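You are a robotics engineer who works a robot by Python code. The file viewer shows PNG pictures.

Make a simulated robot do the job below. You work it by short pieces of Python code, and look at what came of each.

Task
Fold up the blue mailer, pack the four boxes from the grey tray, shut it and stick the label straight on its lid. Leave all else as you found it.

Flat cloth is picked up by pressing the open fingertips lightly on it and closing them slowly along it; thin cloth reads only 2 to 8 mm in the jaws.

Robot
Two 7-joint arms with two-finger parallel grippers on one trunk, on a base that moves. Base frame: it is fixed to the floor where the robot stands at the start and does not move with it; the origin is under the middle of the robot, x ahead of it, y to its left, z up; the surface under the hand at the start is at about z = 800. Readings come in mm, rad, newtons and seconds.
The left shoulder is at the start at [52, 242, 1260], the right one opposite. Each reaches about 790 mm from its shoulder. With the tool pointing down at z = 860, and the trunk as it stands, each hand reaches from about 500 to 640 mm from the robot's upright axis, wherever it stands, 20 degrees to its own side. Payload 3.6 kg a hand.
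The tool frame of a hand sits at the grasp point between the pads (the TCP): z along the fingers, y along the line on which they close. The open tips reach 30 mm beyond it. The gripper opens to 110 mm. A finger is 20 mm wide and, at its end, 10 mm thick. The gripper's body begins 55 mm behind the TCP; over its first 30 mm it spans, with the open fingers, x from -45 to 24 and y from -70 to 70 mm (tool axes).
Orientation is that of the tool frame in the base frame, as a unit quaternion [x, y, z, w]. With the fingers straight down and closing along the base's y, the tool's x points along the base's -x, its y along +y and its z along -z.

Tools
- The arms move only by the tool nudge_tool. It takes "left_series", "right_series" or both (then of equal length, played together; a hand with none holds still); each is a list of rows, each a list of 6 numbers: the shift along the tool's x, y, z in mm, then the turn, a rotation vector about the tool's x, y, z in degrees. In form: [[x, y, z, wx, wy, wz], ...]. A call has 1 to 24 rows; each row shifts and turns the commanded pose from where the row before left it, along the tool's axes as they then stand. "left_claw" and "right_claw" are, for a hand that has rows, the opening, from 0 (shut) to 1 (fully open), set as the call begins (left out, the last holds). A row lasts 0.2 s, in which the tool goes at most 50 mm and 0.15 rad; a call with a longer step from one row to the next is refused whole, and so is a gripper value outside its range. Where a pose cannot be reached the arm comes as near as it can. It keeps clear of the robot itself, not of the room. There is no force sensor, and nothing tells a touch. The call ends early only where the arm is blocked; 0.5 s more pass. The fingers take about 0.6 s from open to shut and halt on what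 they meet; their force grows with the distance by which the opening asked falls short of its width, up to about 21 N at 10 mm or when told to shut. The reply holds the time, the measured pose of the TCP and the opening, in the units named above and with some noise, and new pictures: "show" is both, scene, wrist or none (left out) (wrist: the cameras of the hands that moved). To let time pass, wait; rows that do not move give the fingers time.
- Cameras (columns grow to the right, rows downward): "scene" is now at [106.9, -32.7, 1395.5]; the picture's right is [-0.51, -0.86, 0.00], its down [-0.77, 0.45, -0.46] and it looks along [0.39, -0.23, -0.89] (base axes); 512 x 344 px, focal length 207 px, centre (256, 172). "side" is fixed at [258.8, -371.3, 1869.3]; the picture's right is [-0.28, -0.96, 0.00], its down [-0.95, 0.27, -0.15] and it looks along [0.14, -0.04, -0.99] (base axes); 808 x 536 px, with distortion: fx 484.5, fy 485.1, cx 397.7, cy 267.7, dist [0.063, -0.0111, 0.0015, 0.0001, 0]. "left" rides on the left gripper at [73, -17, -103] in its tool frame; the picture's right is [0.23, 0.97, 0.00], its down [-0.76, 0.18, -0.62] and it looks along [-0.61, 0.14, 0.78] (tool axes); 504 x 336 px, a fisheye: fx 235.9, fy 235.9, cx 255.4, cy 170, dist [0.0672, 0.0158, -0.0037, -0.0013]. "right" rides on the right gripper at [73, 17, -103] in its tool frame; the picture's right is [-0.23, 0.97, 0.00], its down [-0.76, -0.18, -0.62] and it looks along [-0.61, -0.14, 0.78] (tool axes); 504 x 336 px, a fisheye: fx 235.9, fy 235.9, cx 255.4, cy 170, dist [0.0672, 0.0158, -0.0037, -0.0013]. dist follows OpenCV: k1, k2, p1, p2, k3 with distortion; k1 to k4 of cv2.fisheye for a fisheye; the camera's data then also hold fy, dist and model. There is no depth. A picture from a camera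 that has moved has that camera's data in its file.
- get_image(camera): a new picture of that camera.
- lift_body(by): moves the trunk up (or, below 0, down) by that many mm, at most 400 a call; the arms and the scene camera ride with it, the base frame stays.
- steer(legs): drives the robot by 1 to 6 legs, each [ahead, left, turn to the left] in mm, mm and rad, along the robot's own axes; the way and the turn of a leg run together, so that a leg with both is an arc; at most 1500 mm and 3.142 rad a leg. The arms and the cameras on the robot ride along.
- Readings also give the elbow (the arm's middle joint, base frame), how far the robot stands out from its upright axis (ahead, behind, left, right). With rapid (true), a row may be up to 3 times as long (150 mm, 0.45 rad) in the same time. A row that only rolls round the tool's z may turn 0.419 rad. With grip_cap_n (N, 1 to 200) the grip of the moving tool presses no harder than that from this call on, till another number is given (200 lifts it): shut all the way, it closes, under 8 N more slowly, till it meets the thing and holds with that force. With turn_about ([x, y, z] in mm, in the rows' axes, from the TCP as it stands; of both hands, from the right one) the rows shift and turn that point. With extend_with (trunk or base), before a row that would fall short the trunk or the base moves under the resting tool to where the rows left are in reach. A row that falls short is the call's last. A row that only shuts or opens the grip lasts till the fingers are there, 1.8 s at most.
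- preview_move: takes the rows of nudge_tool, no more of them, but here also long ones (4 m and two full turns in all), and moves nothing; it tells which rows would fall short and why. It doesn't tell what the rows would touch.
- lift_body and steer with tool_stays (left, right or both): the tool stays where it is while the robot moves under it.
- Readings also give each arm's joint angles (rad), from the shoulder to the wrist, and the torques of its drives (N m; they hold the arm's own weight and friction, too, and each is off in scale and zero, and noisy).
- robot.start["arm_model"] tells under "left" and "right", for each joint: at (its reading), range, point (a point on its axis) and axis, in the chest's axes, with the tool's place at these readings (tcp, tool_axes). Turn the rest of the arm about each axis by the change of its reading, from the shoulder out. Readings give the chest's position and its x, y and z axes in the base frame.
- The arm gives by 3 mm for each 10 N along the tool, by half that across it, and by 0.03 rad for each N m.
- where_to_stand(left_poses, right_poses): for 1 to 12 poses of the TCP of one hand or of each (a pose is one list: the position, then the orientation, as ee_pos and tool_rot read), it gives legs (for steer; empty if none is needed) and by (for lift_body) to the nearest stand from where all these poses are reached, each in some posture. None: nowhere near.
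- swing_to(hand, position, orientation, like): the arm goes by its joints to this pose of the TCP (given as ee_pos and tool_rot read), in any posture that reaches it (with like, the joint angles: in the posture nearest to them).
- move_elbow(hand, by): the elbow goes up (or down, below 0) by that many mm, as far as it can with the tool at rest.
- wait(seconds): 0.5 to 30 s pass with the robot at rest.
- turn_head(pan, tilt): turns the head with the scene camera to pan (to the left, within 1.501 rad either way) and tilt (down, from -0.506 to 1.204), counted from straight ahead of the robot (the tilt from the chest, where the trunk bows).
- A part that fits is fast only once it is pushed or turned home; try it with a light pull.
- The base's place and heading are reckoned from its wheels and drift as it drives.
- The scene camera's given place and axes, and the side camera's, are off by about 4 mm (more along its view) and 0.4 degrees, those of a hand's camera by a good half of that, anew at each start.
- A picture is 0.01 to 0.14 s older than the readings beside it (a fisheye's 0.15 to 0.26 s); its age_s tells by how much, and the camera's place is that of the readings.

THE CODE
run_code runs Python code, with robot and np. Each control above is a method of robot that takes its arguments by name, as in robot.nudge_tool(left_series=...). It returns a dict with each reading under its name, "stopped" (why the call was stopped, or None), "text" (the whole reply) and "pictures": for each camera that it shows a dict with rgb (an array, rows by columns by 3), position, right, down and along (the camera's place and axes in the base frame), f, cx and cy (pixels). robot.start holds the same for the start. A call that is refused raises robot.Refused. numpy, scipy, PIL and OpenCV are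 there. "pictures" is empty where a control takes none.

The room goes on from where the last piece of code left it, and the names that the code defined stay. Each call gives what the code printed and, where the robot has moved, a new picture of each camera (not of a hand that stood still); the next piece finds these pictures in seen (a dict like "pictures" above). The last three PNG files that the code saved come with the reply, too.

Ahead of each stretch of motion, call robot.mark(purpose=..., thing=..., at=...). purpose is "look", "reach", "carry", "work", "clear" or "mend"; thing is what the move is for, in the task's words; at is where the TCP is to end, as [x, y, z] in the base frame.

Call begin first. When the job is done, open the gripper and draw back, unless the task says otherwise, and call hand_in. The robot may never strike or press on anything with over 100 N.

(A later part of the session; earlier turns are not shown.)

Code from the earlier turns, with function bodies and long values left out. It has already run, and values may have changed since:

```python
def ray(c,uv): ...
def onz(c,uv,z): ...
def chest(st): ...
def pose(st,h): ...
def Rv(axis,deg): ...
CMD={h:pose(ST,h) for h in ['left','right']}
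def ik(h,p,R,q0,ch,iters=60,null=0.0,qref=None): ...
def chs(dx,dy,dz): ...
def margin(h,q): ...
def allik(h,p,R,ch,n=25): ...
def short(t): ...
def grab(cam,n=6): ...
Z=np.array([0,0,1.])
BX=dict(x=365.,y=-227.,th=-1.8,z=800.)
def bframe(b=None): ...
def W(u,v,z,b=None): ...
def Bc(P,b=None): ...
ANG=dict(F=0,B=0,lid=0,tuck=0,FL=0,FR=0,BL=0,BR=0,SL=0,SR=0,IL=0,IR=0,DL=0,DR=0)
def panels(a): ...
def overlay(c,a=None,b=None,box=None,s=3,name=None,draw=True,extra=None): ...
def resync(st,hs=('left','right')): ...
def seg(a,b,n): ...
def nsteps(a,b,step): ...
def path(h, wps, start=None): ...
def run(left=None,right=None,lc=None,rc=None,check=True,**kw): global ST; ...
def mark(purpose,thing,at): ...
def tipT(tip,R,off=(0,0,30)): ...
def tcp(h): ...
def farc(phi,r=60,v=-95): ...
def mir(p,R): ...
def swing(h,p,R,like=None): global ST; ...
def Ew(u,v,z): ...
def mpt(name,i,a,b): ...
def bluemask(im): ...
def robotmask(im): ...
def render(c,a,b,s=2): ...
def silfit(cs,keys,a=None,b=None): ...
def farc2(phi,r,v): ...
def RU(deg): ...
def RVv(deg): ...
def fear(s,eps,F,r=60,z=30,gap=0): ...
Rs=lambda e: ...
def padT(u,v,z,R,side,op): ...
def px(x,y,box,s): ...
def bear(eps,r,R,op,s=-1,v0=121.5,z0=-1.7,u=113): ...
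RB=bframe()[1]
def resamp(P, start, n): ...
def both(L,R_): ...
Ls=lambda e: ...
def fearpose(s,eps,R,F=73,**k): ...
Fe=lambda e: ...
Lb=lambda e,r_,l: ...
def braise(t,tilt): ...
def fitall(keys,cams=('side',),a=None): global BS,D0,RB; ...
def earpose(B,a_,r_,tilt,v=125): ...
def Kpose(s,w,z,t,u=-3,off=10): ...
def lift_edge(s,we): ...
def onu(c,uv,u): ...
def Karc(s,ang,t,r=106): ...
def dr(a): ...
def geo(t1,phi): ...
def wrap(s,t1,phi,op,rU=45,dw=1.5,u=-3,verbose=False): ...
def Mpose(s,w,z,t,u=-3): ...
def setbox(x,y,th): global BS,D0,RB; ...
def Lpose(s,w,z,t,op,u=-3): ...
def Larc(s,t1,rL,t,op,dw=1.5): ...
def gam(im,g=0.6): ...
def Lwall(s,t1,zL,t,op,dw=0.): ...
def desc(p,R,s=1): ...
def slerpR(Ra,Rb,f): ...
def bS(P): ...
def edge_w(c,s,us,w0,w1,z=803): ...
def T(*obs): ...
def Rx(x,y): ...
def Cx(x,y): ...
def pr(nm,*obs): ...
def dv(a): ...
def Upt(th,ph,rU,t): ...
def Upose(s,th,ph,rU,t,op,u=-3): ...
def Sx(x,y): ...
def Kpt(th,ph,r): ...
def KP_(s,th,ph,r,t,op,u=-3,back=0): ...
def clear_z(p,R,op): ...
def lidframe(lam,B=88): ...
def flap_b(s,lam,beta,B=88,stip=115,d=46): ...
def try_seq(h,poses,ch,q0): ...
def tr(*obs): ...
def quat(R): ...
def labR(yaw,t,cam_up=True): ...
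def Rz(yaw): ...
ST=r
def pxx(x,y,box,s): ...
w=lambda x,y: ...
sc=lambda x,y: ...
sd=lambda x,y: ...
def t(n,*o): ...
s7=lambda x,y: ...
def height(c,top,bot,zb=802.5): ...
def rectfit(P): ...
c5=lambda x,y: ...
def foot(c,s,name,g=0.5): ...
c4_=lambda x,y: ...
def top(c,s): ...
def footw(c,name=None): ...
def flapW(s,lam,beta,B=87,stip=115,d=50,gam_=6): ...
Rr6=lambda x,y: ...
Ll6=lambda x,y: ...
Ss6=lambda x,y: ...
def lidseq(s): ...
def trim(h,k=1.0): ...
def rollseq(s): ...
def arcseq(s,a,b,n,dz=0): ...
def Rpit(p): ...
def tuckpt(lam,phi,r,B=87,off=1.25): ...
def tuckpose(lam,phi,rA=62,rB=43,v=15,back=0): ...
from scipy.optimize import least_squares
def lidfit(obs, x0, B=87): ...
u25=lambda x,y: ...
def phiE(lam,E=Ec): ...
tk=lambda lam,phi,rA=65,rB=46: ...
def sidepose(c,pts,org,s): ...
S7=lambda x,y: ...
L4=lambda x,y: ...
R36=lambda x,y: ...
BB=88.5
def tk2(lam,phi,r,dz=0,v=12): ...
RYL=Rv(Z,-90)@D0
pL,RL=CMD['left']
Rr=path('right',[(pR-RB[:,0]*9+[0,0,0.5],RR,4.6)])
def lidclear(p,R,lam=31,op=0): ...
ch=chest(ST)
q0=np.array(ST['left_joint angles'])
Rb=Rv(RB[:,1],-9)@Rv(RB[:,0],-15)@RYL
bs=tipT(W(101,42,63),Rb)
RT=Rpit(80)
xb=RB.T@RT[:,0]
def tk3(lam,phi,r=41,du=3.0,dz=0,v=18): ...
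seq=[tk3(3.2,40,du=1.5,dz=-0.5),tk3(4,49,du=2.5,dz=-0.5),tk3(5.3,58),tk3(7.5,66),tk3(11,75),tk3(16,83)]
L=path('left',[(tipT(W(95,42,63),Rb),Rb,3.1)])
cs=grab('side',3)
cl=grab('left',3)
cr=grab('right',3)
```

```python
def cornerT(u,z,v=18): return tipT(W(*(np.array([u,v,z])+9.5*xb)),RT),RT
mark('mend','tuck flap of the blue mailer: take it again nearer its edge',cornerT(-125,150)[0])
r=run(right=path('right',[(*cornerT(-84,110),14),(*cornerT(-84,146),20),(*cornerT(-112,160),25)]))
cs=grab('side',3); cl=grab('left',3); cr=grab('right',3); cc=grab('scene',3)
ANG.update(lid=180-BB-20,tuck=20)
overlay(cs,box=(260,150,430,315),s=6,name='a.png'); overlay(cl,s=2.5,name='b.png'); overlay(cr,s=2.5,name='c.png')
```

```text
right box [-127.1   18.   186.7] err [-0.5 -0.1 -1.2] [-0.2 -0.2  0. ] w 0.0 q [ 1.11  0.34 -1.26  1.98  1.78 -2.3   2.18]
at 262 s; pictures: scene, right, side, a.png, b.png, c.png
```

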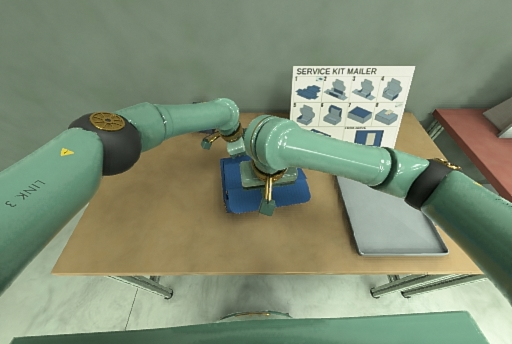

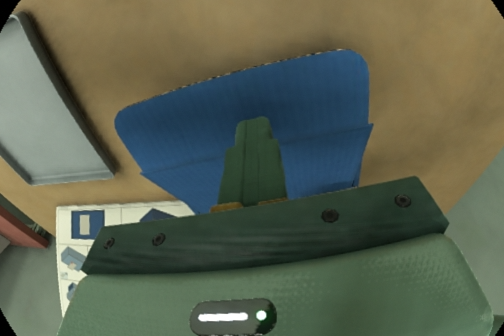

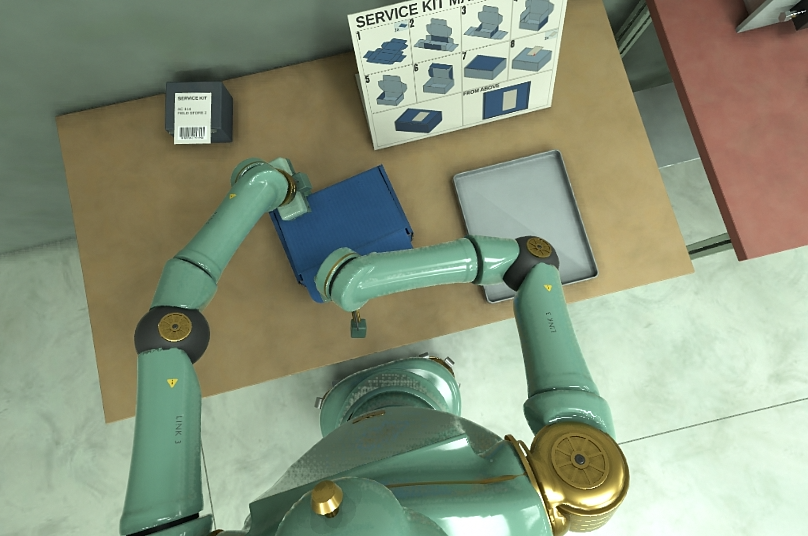

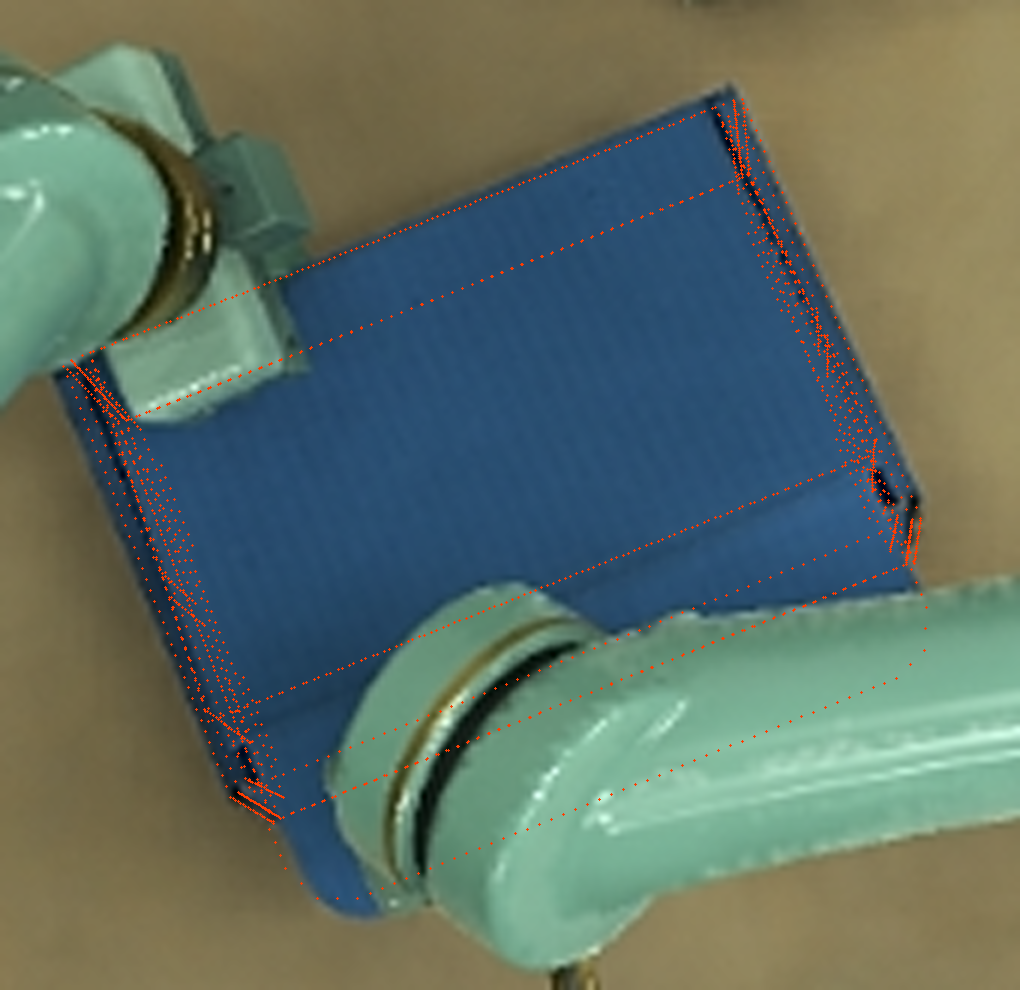

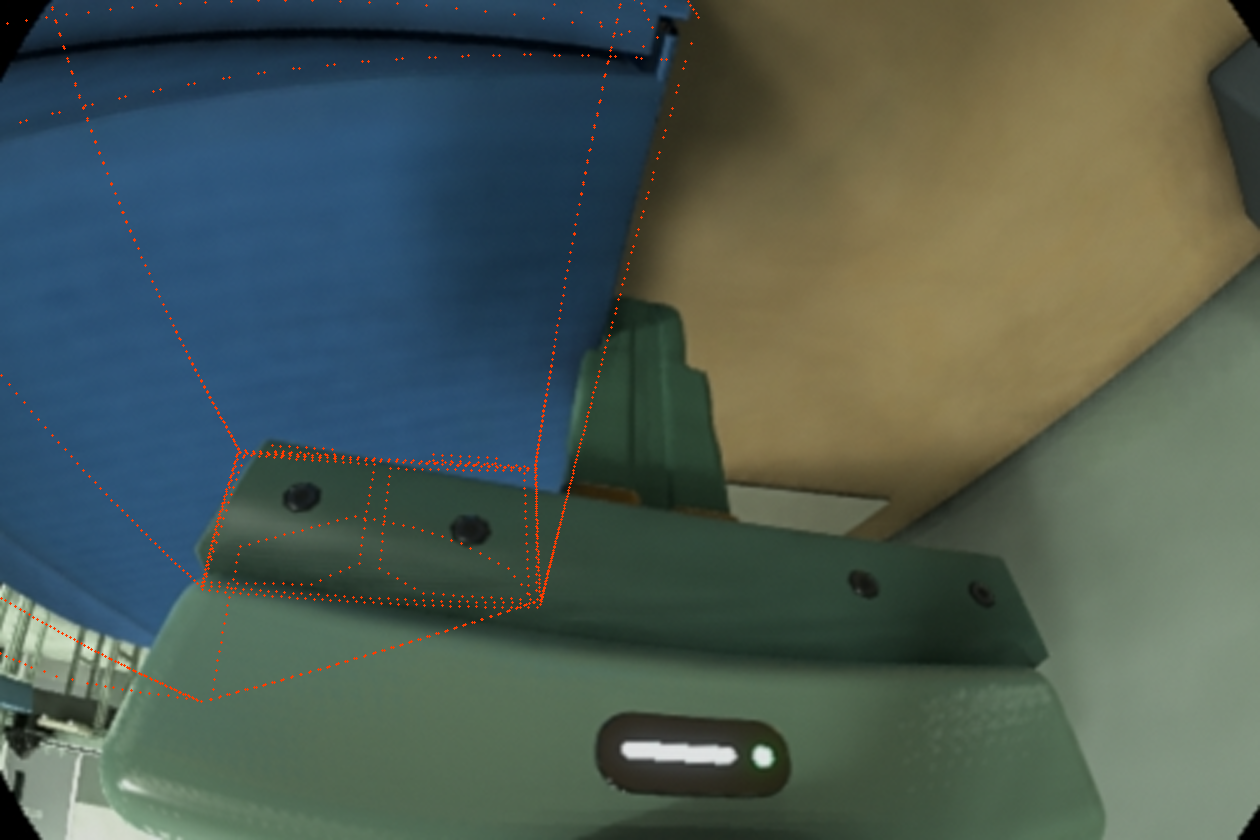

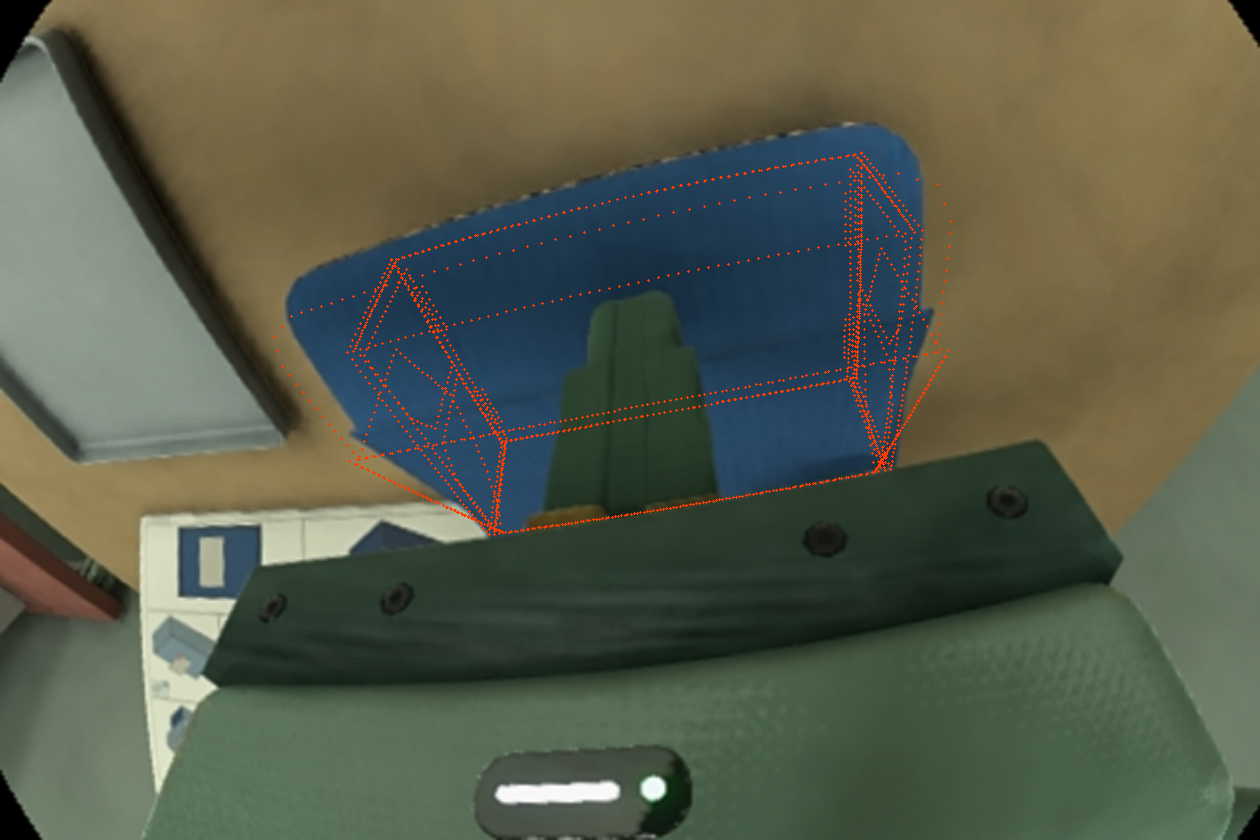

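```python
def lidfit2(obs,x0):
    def res(x):
        out=[]
        for c,uv,k in obs:
            D=np.array([x[2],0,0])
            if k in('tip','crease'):
                P=tuckpt(x[0],x[1],72 if k=='tip' else 0,BB,1.0)+D; A,Bb=P+[0,-50,0],P+[0,50,0]
                A,Bb=W(*A),W(*Bb); d=ray(c,uv); n=np.cross(d,Bb-A); n/=np.linalg.norm(n); out.append((A-c['position'])@n)
            else:
                s=1 if k=='cL' else -1; P=tuckpt(x[0],x[1],0,BB,1.0)+D+[0,s*118+x[3],0]
                out+=list(np.cross(W(*P)-c['position'],ray(c,uv)))
        return out+[0.1*x[3]]
    s=least_squares(res,list(x0)+[0,0]); return s.x.round(1),np.round(s.fun,1)
s6=lambda x,y:pxx(x,y,(260,150),6)
print(lidfit2([(cr,u25(450,217),'tip'),(cr,u25(760,138),'tip'),(cr,u25(352,435),'cR'),(cr,u25(933,310),'cL'),(cs,s6(300,706),'crease'),(cs,s6(820,487),'crease'),(cs,s6(370,917),'tip')],[15,22]))
print(sidepose(cs,[(55,375),(732,87),(920,497),(226,797)],(260,150),6),BX)
print([Bc(onz(cs,s6(*p),879.5)).round(1) for p in [(400,230),(680,110)]])
```

```text
(array([14.4, 28.1,  1.1, -0.6]), array([-0.3,  1.2, -1. , -1.8,  0.5, -0.6,  2.6,  1. , -0.1, -3. ,  1.4,
       -0.1]))
(array([ 529.4, -325.1,  879. ]), np.float64(7.81), np.float64(7.51), np.float64(162.1), np.float64(259.2)) {'x': np.float64(526.9), 'y': np.float64(-326.40000000000003), 'th': np.float64(6.275), 'z': 801.0}
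[array([83.1,  1.8, 78.5]), array([  86.5, -105.9,   78.5])]
at 262 s; pictures: none, as the robot has not moved
```

```python
setbox(530.2,-326.7,7.35); BB=90
RT=Rpit(80); xb=RB.T@RT[:,0]
def tk3(lam,phi,r,du=0,dz=0,v=22):
    tip=tuckpt(lam,phi,r,BB)+9.5*xb+[du,0,dz]; tip[1]=v
    return tipT(W(*tip),RT),RT
seq=[tk3(16,28,57),tk3(12,29,57),tk3(7,30,57),tk3(3.2,33,56.5,0.5),tk3(3.2,41,55.5,2.5),tk3(3.8,51,54,4),tk3(4.8,61,52.5,4.5),tk3(6.5,70,51,4.5),tk3(8.5,76,50,4.5)]
print([Bc(p+R@[-10,0,30])[[0,2]].round(1).tolist() for p,R in seq])
print([clear_z(p,R,0) for p,R in seq])
mark('work','tuck flap of the blue mailer: fold it against the stop',seq[-1][0])
r=run(right=path('right',[(p,R,23 if i<4 else 12) for i,(p,R) in enumerate(seq)]))
print('left err',(pose(ST,'left')[0]-CMD['left'][0]).round(1))
cs=grab('side',3); cl=grab('left',3); cr=grab('right',3)
ANG.update(B=BB,lid=180-BB-8.5,tuck=76)
overlay(cs,box=(260,150,430,315),s=6,name='a.png'); overlay(cl,s=2.5,name='b.png'); overlay(cr,s=2.5,name='c.png')
```

```text
[[-127.5, 110.7], [-129.1, 95.1], [-129.5, 75.7], [-126.6, 59.3], [-119.6, 53.3], [-111.0, 49.2], [-102.9, 47.8], [-96.1, 50.4], [-91.7, 55.2]]
[(np.float64(189.0), np.float64(107.7)), (np.float64(173.4), np.float64(92.1)), (np.float64(154.0), np.float64(72.7)), (np.float64(137.6), np.float64(56.3)), (np.float64(131.6), np.float64(50.3)), (np.float64(127.5), np.float64(46.2)), (np.float64(126.1), np.float64(44.8)), (np.float64(128.7), np.float64(47.4)), (np.float64(133.6), np.float64(52.3))]
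right box [-111.5   21.7   85.4] err [-4.7 -0.9  2.3] [-0.2  0.7  0.1] w 0.0 q [ 0.88  0.29 -1.24  1.73  1.37 -2.02  1.78]
left err [ 2.2  3.3 -0.6]
at 265 s; pictures: scene, right, side, a.png, b.png, c.png
```

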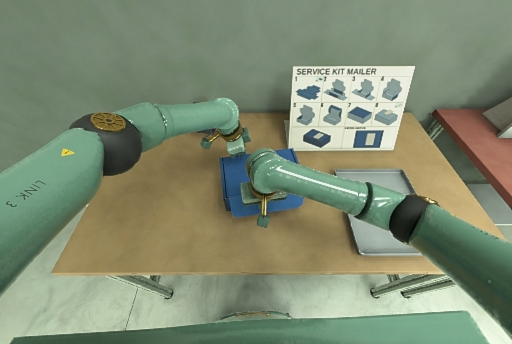

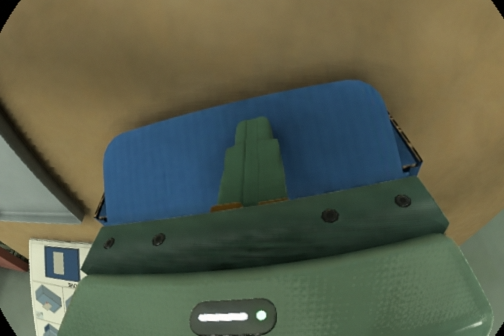

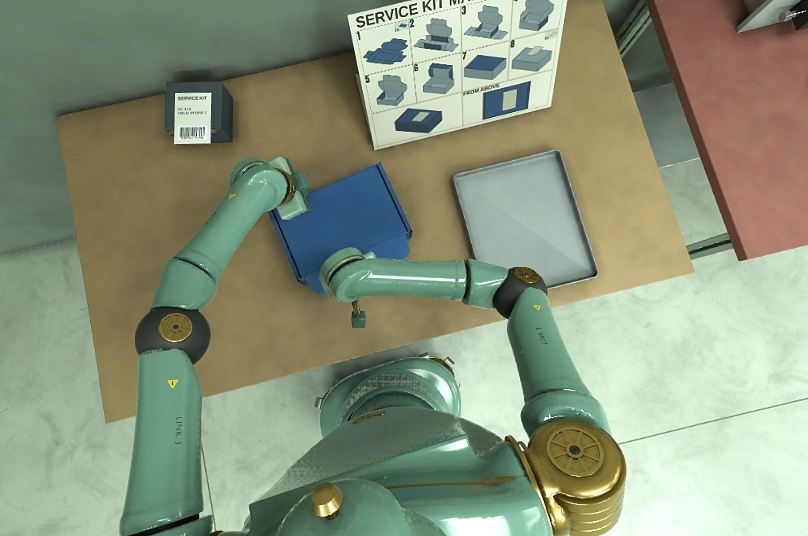

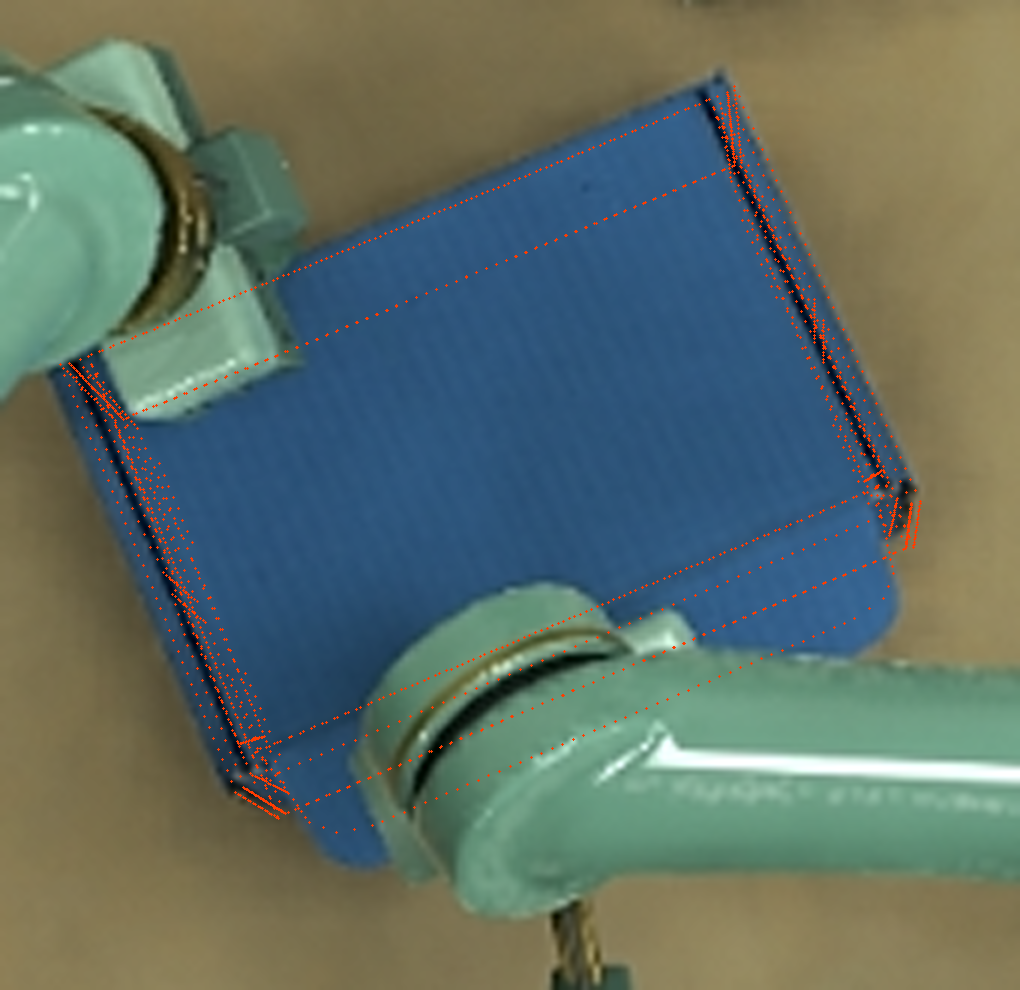

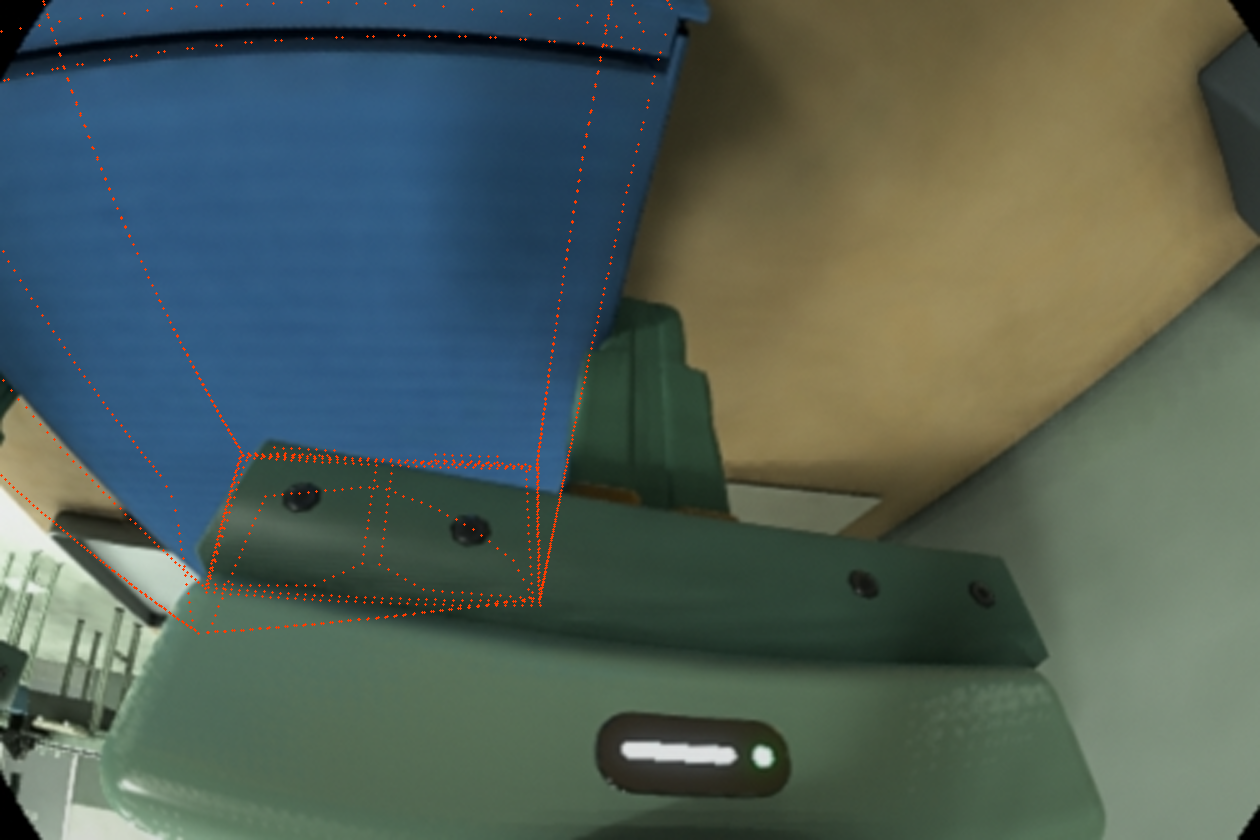

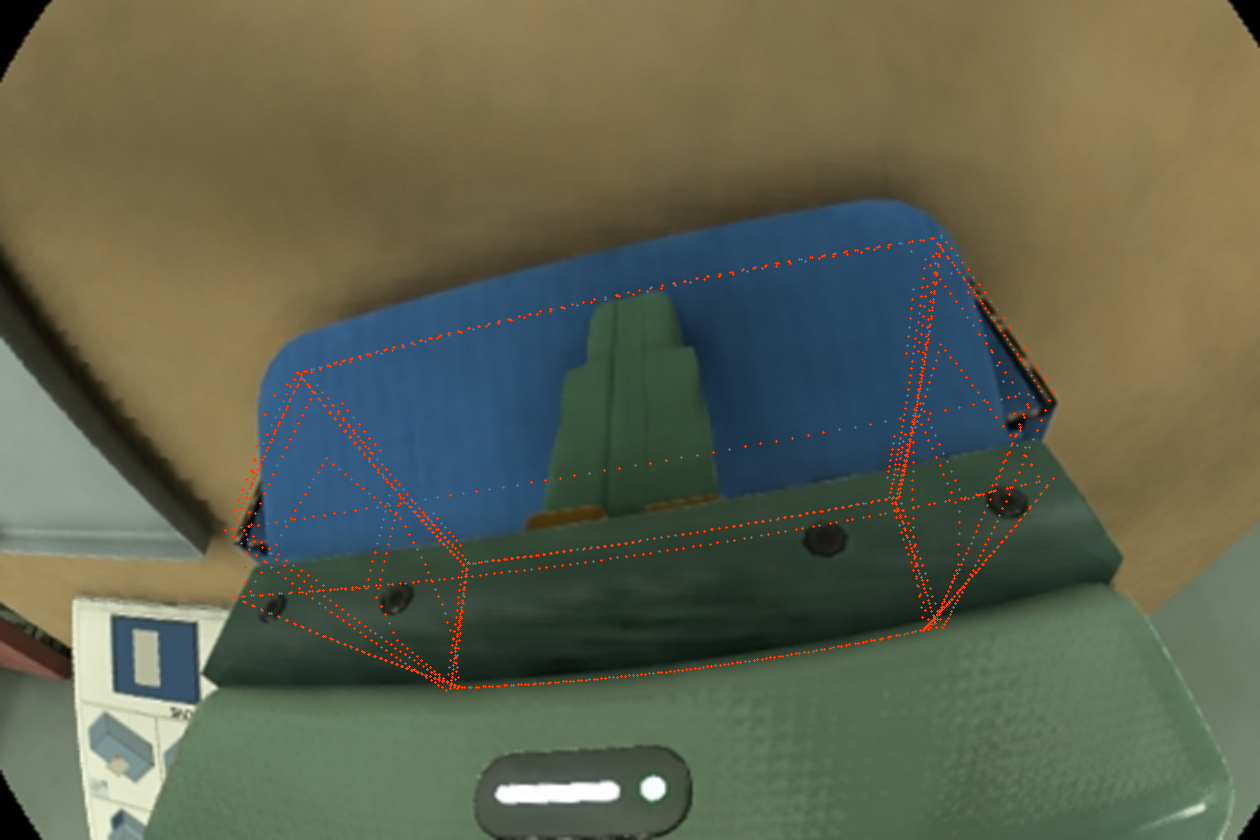

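```python
seq=[tk3(3.6,52,37,3.5),tk3(4.5,43,37,2.5),tk3(7,37,37,2),tk3(11,35,37,2),tk3(16,33,37,2),tk3(19,31,40,2),tk3(18,31,50,2)]
print([Bc(p+R@[-10,0,30])[[0,2]].round(1).tolist() for p,R in seq])
mark('mend','tuck flap of the blue mailer: let the lid rise and take the tuck again',seq[-1][0])
r=run(right=path('right',[(p,R,18) for i,(p,R) in enumerate(seq)]))
print('left err',(pose(ST,'left')[0]-CMD['left'][0]).round(1))
cs=grab('side',3); cl=grab('left',3); cr=grab('right',3)
ANG.update(B=BB,lid=180-BB-14,tuck=35)
overlay(cs,box=(260,150,430,315),s=6,name='a.png'); overlay(cr,s=2.5,name='c.png')
```

```text
[[-99.4, 60.6], [-104.5, 67.8], [-107.2, 79.4], [-107.1, 93.9], [-105.3, 111.7], [-106.4, 122.2], [-116.9, 116.6]]
right box [-131.8   19.6  144.7] err [ 0.5 -2.3  0.2] [-0.3 -0.  -0. ] w 0.0 q [ 0.98  0.33 -1.24  1.93  1.6  -2.23  2.04]
left err [ 1.3  1.3 -2.9]
at 267 s; pictures: scene, right, side, a.png, c.png
```

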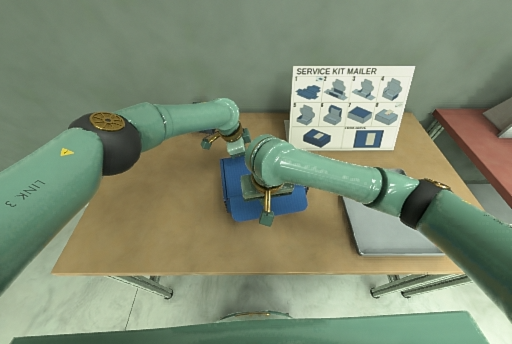

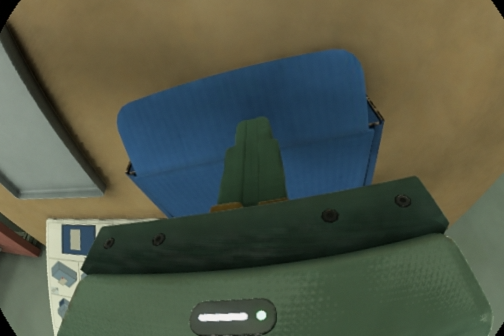

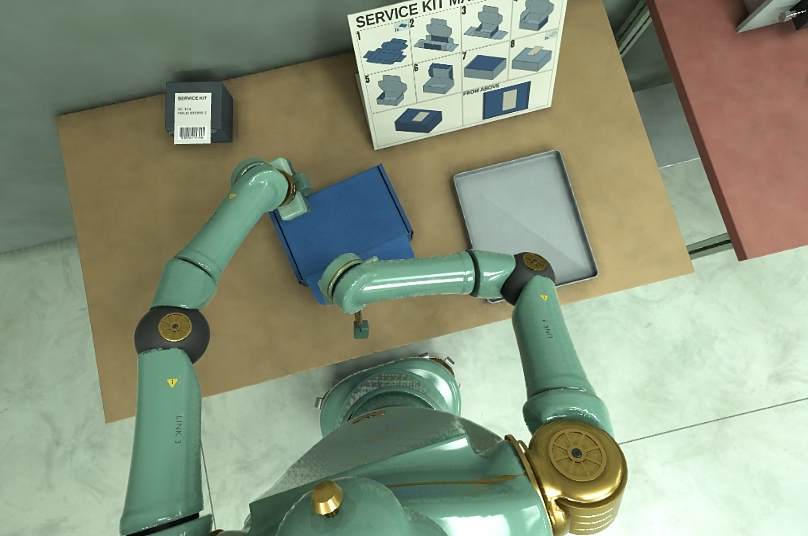

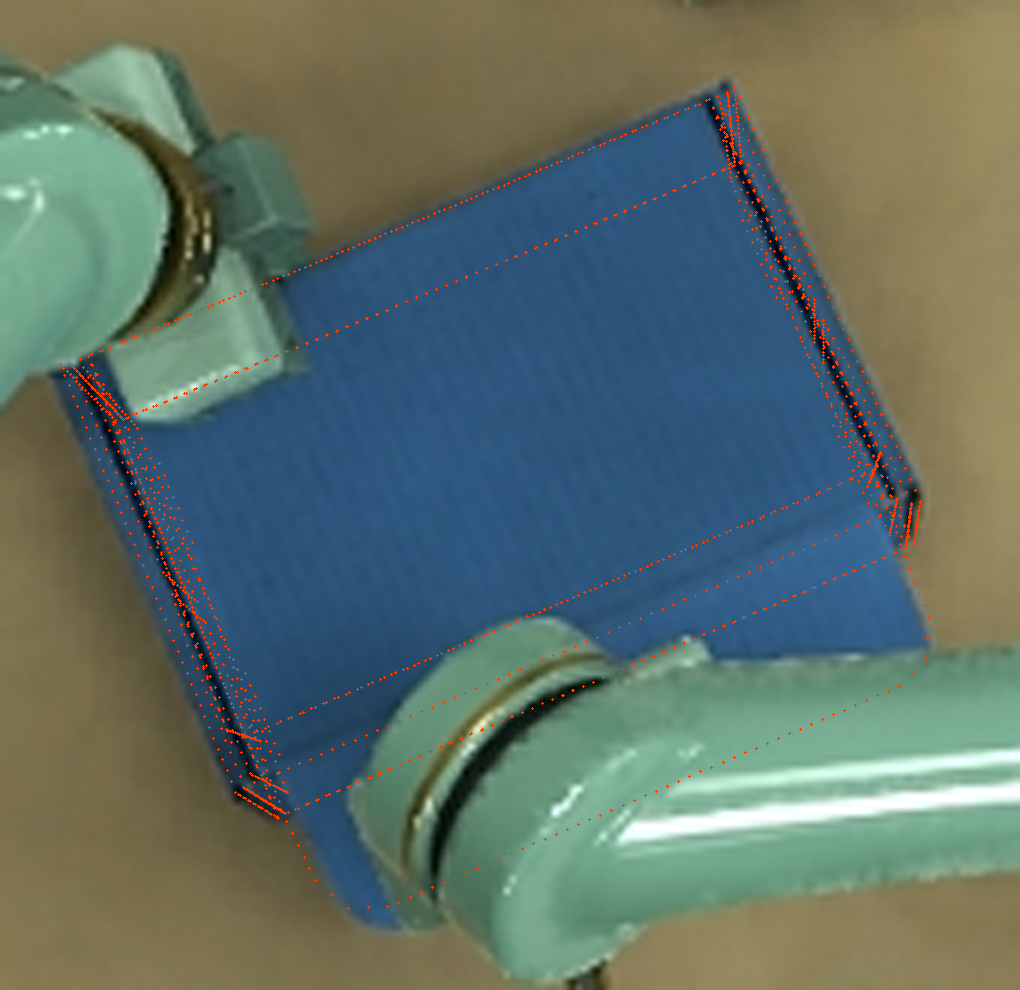

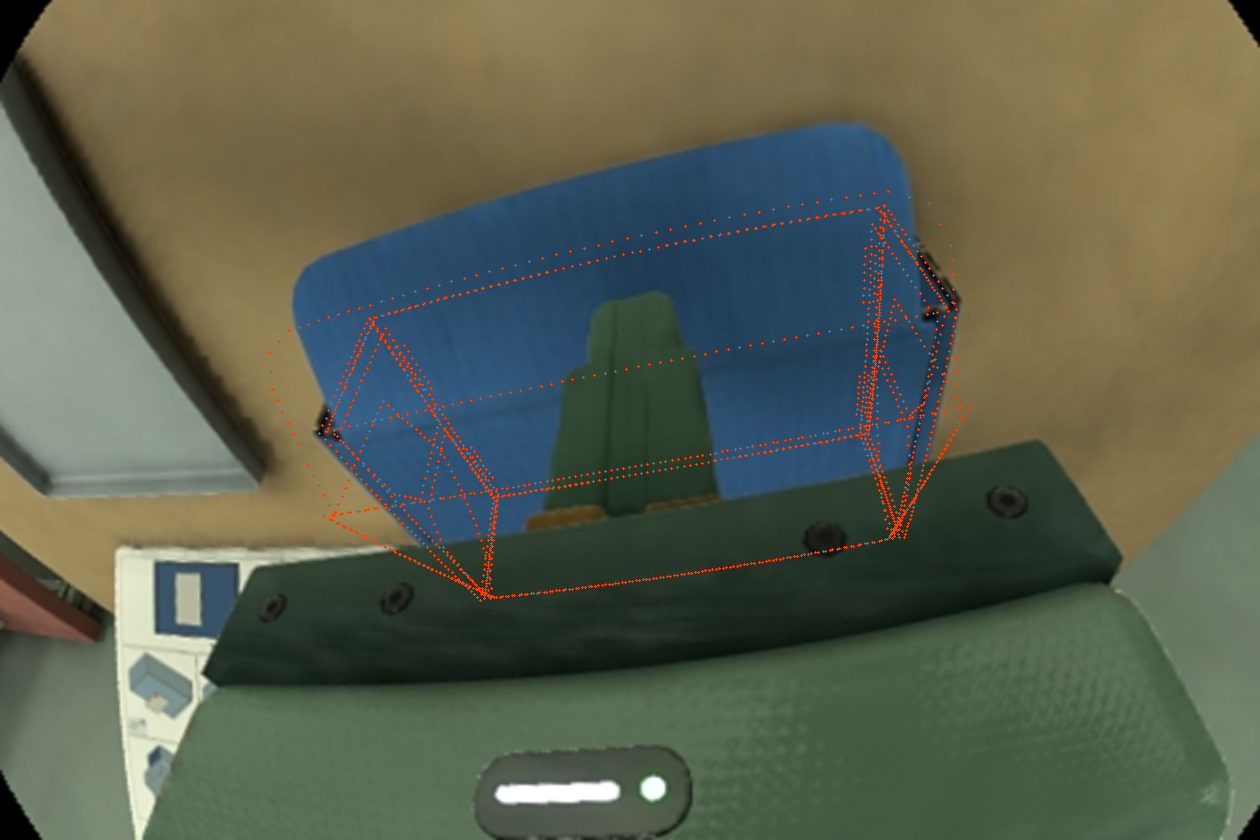

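```python
def cornerT(u,z,v=25): return tipT(W(*(np.array([u,v,z])+9.5*xb)),RT),RT
def arcpt(psi,r,du,dz=0):
    a=np.radians(psi); h=3.5*np.tan(a)+1.25/np.cos(a); C=np.array([-76.8,78.5+h])
    return C+r*np.array([-np.cos(a),-np.sin(a)])+1.25*np.array([-np.sin(a),np.cos(a)])+[du,dz]
pts=[(-128,85),(-130,63),arcpt(29,59.5,0.5,-0.5),arcpt(40,59,2,-1.5),arcpt(51,58,3,-1.5),arcpt(60,57,3.5,-1),arcpt(67,56,3.5),arcpt(72,55,3.5)]
print(np.round(pts,1).tolist())
seq=[cornerT(*p) for p in pts]
mark('work','tuck flap of the blue mailer: fold it down against the stop',seq[-1][0])
r=run(right=path('right',[(p,R,(35,23,14,14,14,14,14,14)[i]) for i,(p,R) in enumerate(seq)]))
print('left err',(pose(ST,'left')[0]-CMD['left'][0]).round(1))
pm,Rm=pose(ST,'right'); print('corner',Bc(pm+Rm@[-10,0,30]).round(1))
cs=grab('side',3); cl=grab('left',3); cr=grab('right',3)
ANG.update(B=89,lid=180-89-5.7,tuck=77)
overlay(cs,box=(260,150,430,315),s=6,name='a.png'); overlay(cl,s=2.5,name='b.png'); overlay(cr,s=2.5,name='c.png')
```

```text
[[-128.0, 85.0], [-130.0, 63.0], [-128.9, 53.6], [-120.8, 44.6], [-111.3, 39.0], [-102.9, 37.3], [-96.3, 38.9], [-91.5, 41.4]]
right box [-112.9   25.4   71.4] err [-6.8 -0.4  2.1] [-0.2  1.1  0.2] w 0.0 q [ 0.85  0.28 -1.23  1.7   1.33 -2.    1.75]
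left err [4.3 3.1 2.2]
corner [-98.4  25.5  43.3]
at 269 s; pictures: scene, right, left, side, a.png, b.png, c.png
```

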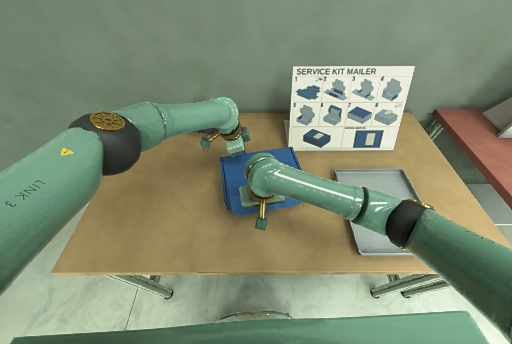

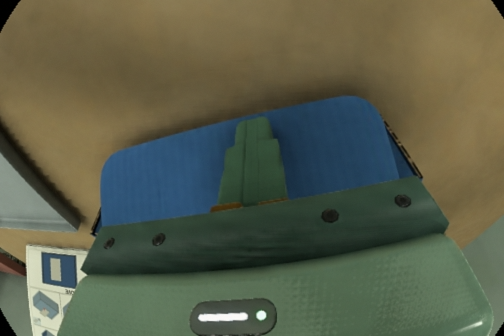

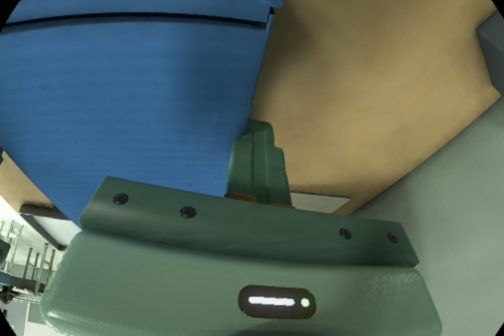

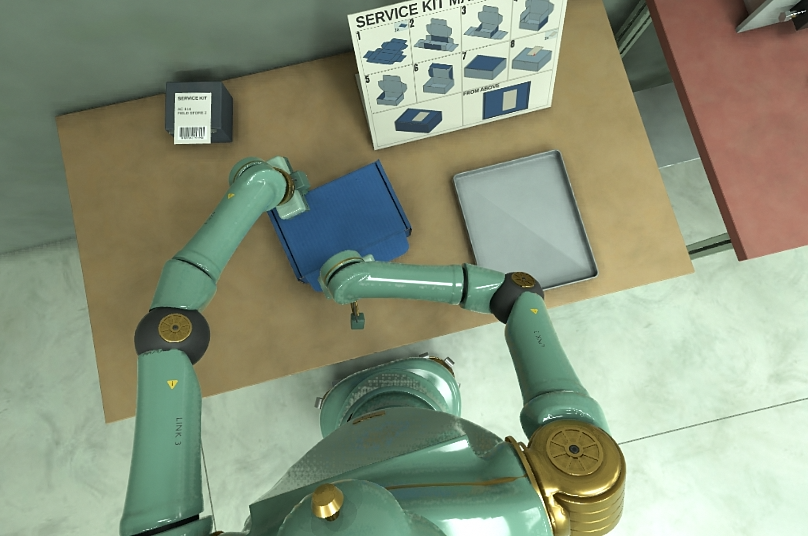

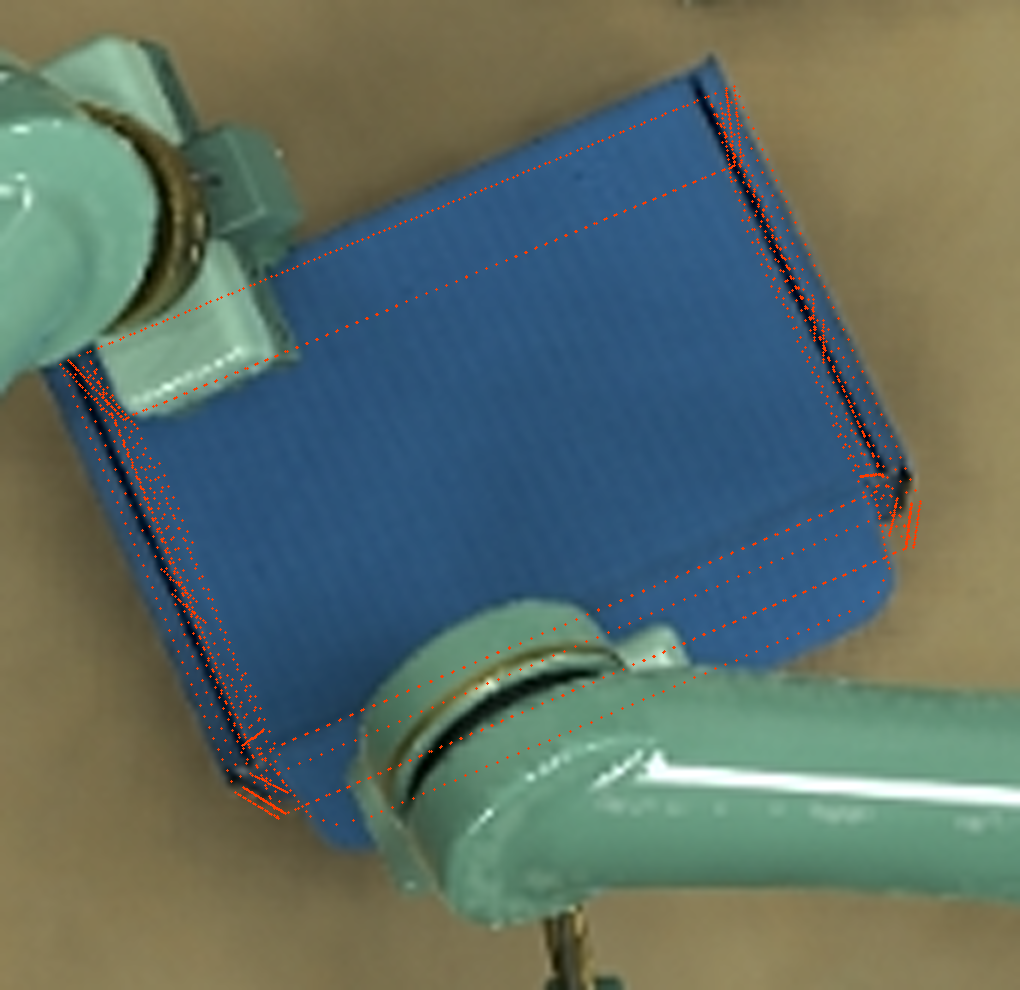

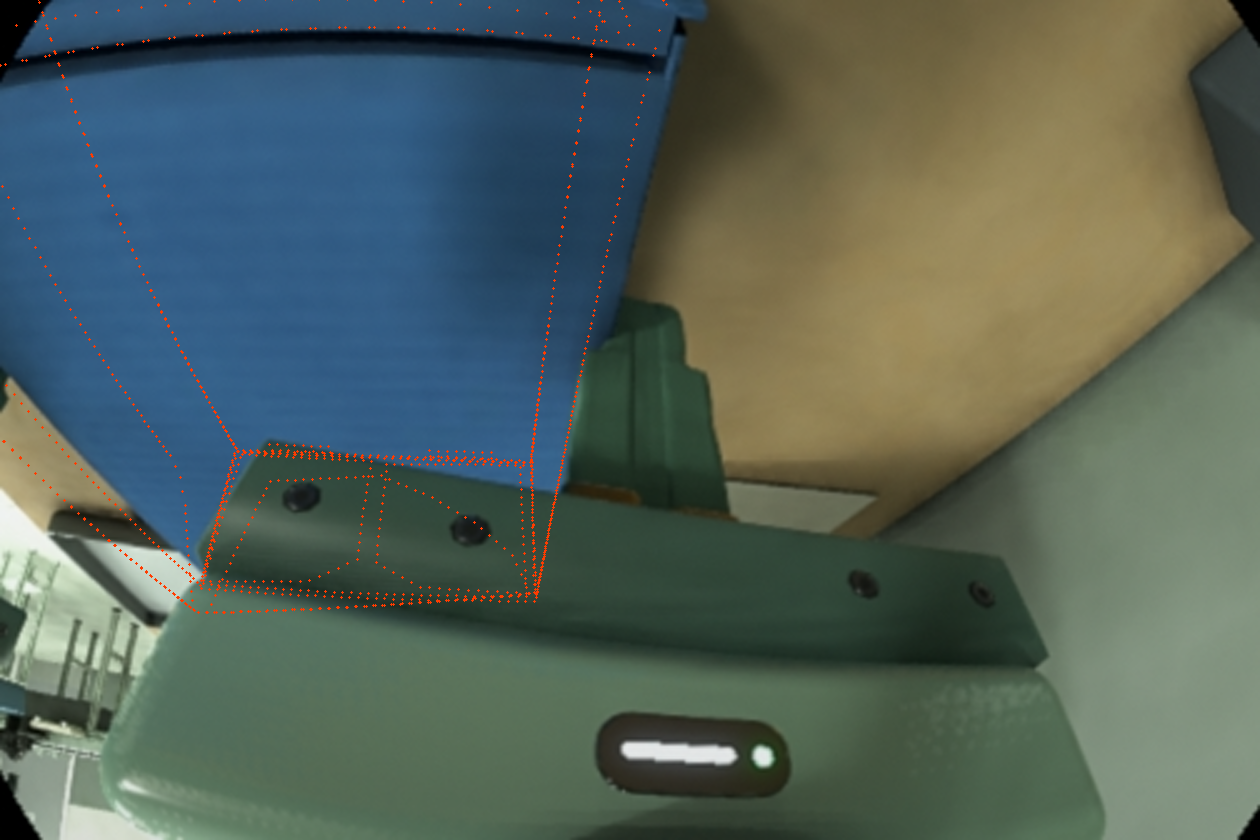

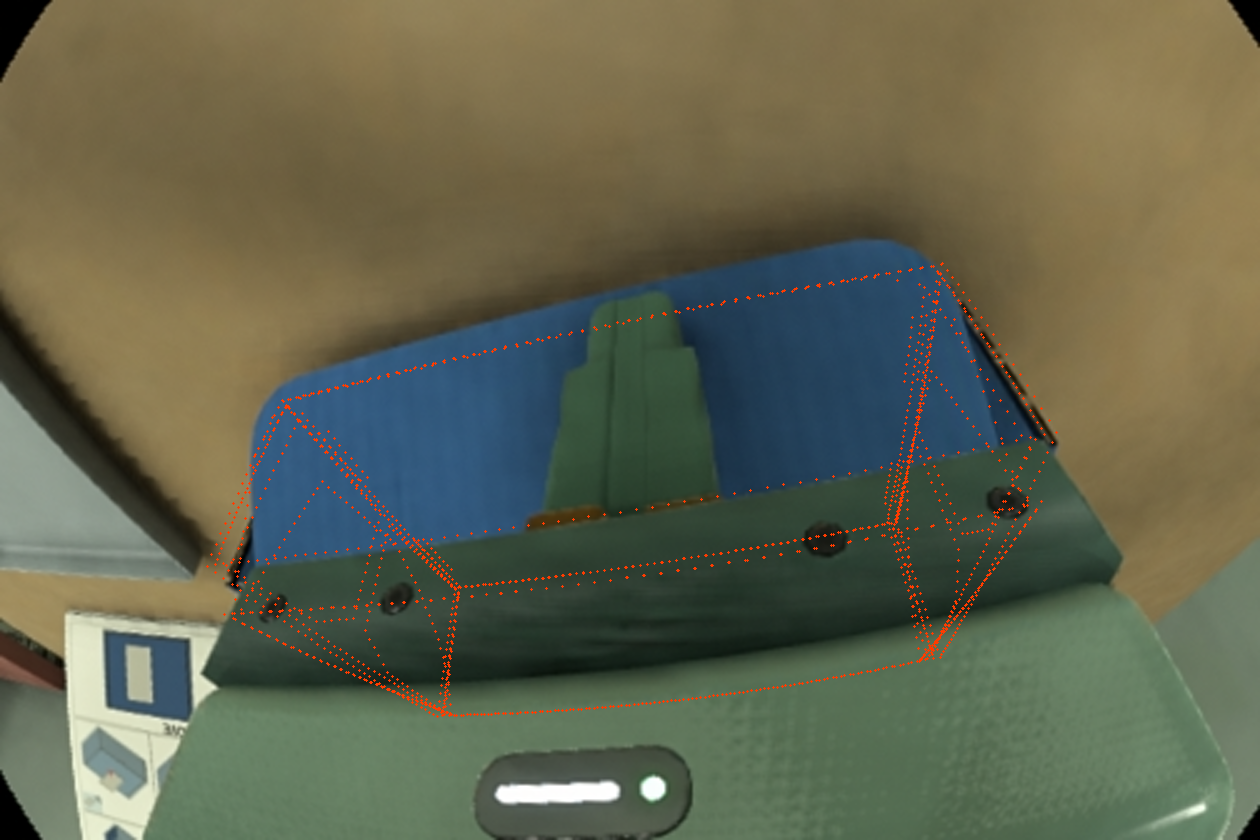

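```python
pts=[(-103,42),(-117,47),(-131,56),(-146,52),(-149,32)]
seq=[cornerT(*p,v=30) for p in pts]
mark('mend','tuck flap of the blue mailer: take it by its free edge',seq[-1][0])
r=run(right=path('right',[(p,R,18) for p,R in seq]))
print('left err',(pose(ST,'left')[0]-CMD['left'][0]).round(1))
pm,Rm=pose(ST,'right'); print('corner',Bc(pm+Rm@[-10,0,30]).round(1))
cs=grab('side',3); cl=grab('left',3); cr=grab('right',3)
ANG.update(B=90,lid=180-90-3,tuck=39)
overlay(cs,box=(260,150,430,315),s=6,name='a.png'); overlay(cr,s=2.5,name='c.png')
```

```text
right box [-163.3   28.6   59.5] err [ 0.5 -1.3 -0.4] [-0.3  0.1 -0.1] w 0.0 q [ 0.77  0.33 -1.3   1.86  1.27 -2.04  1.89]
left err [ 0.7  1.2 -1.6]
corner [-148.3   28.5   31.7]
at 270 s; pictures: scene, right, left, side, a.png, c.png
```

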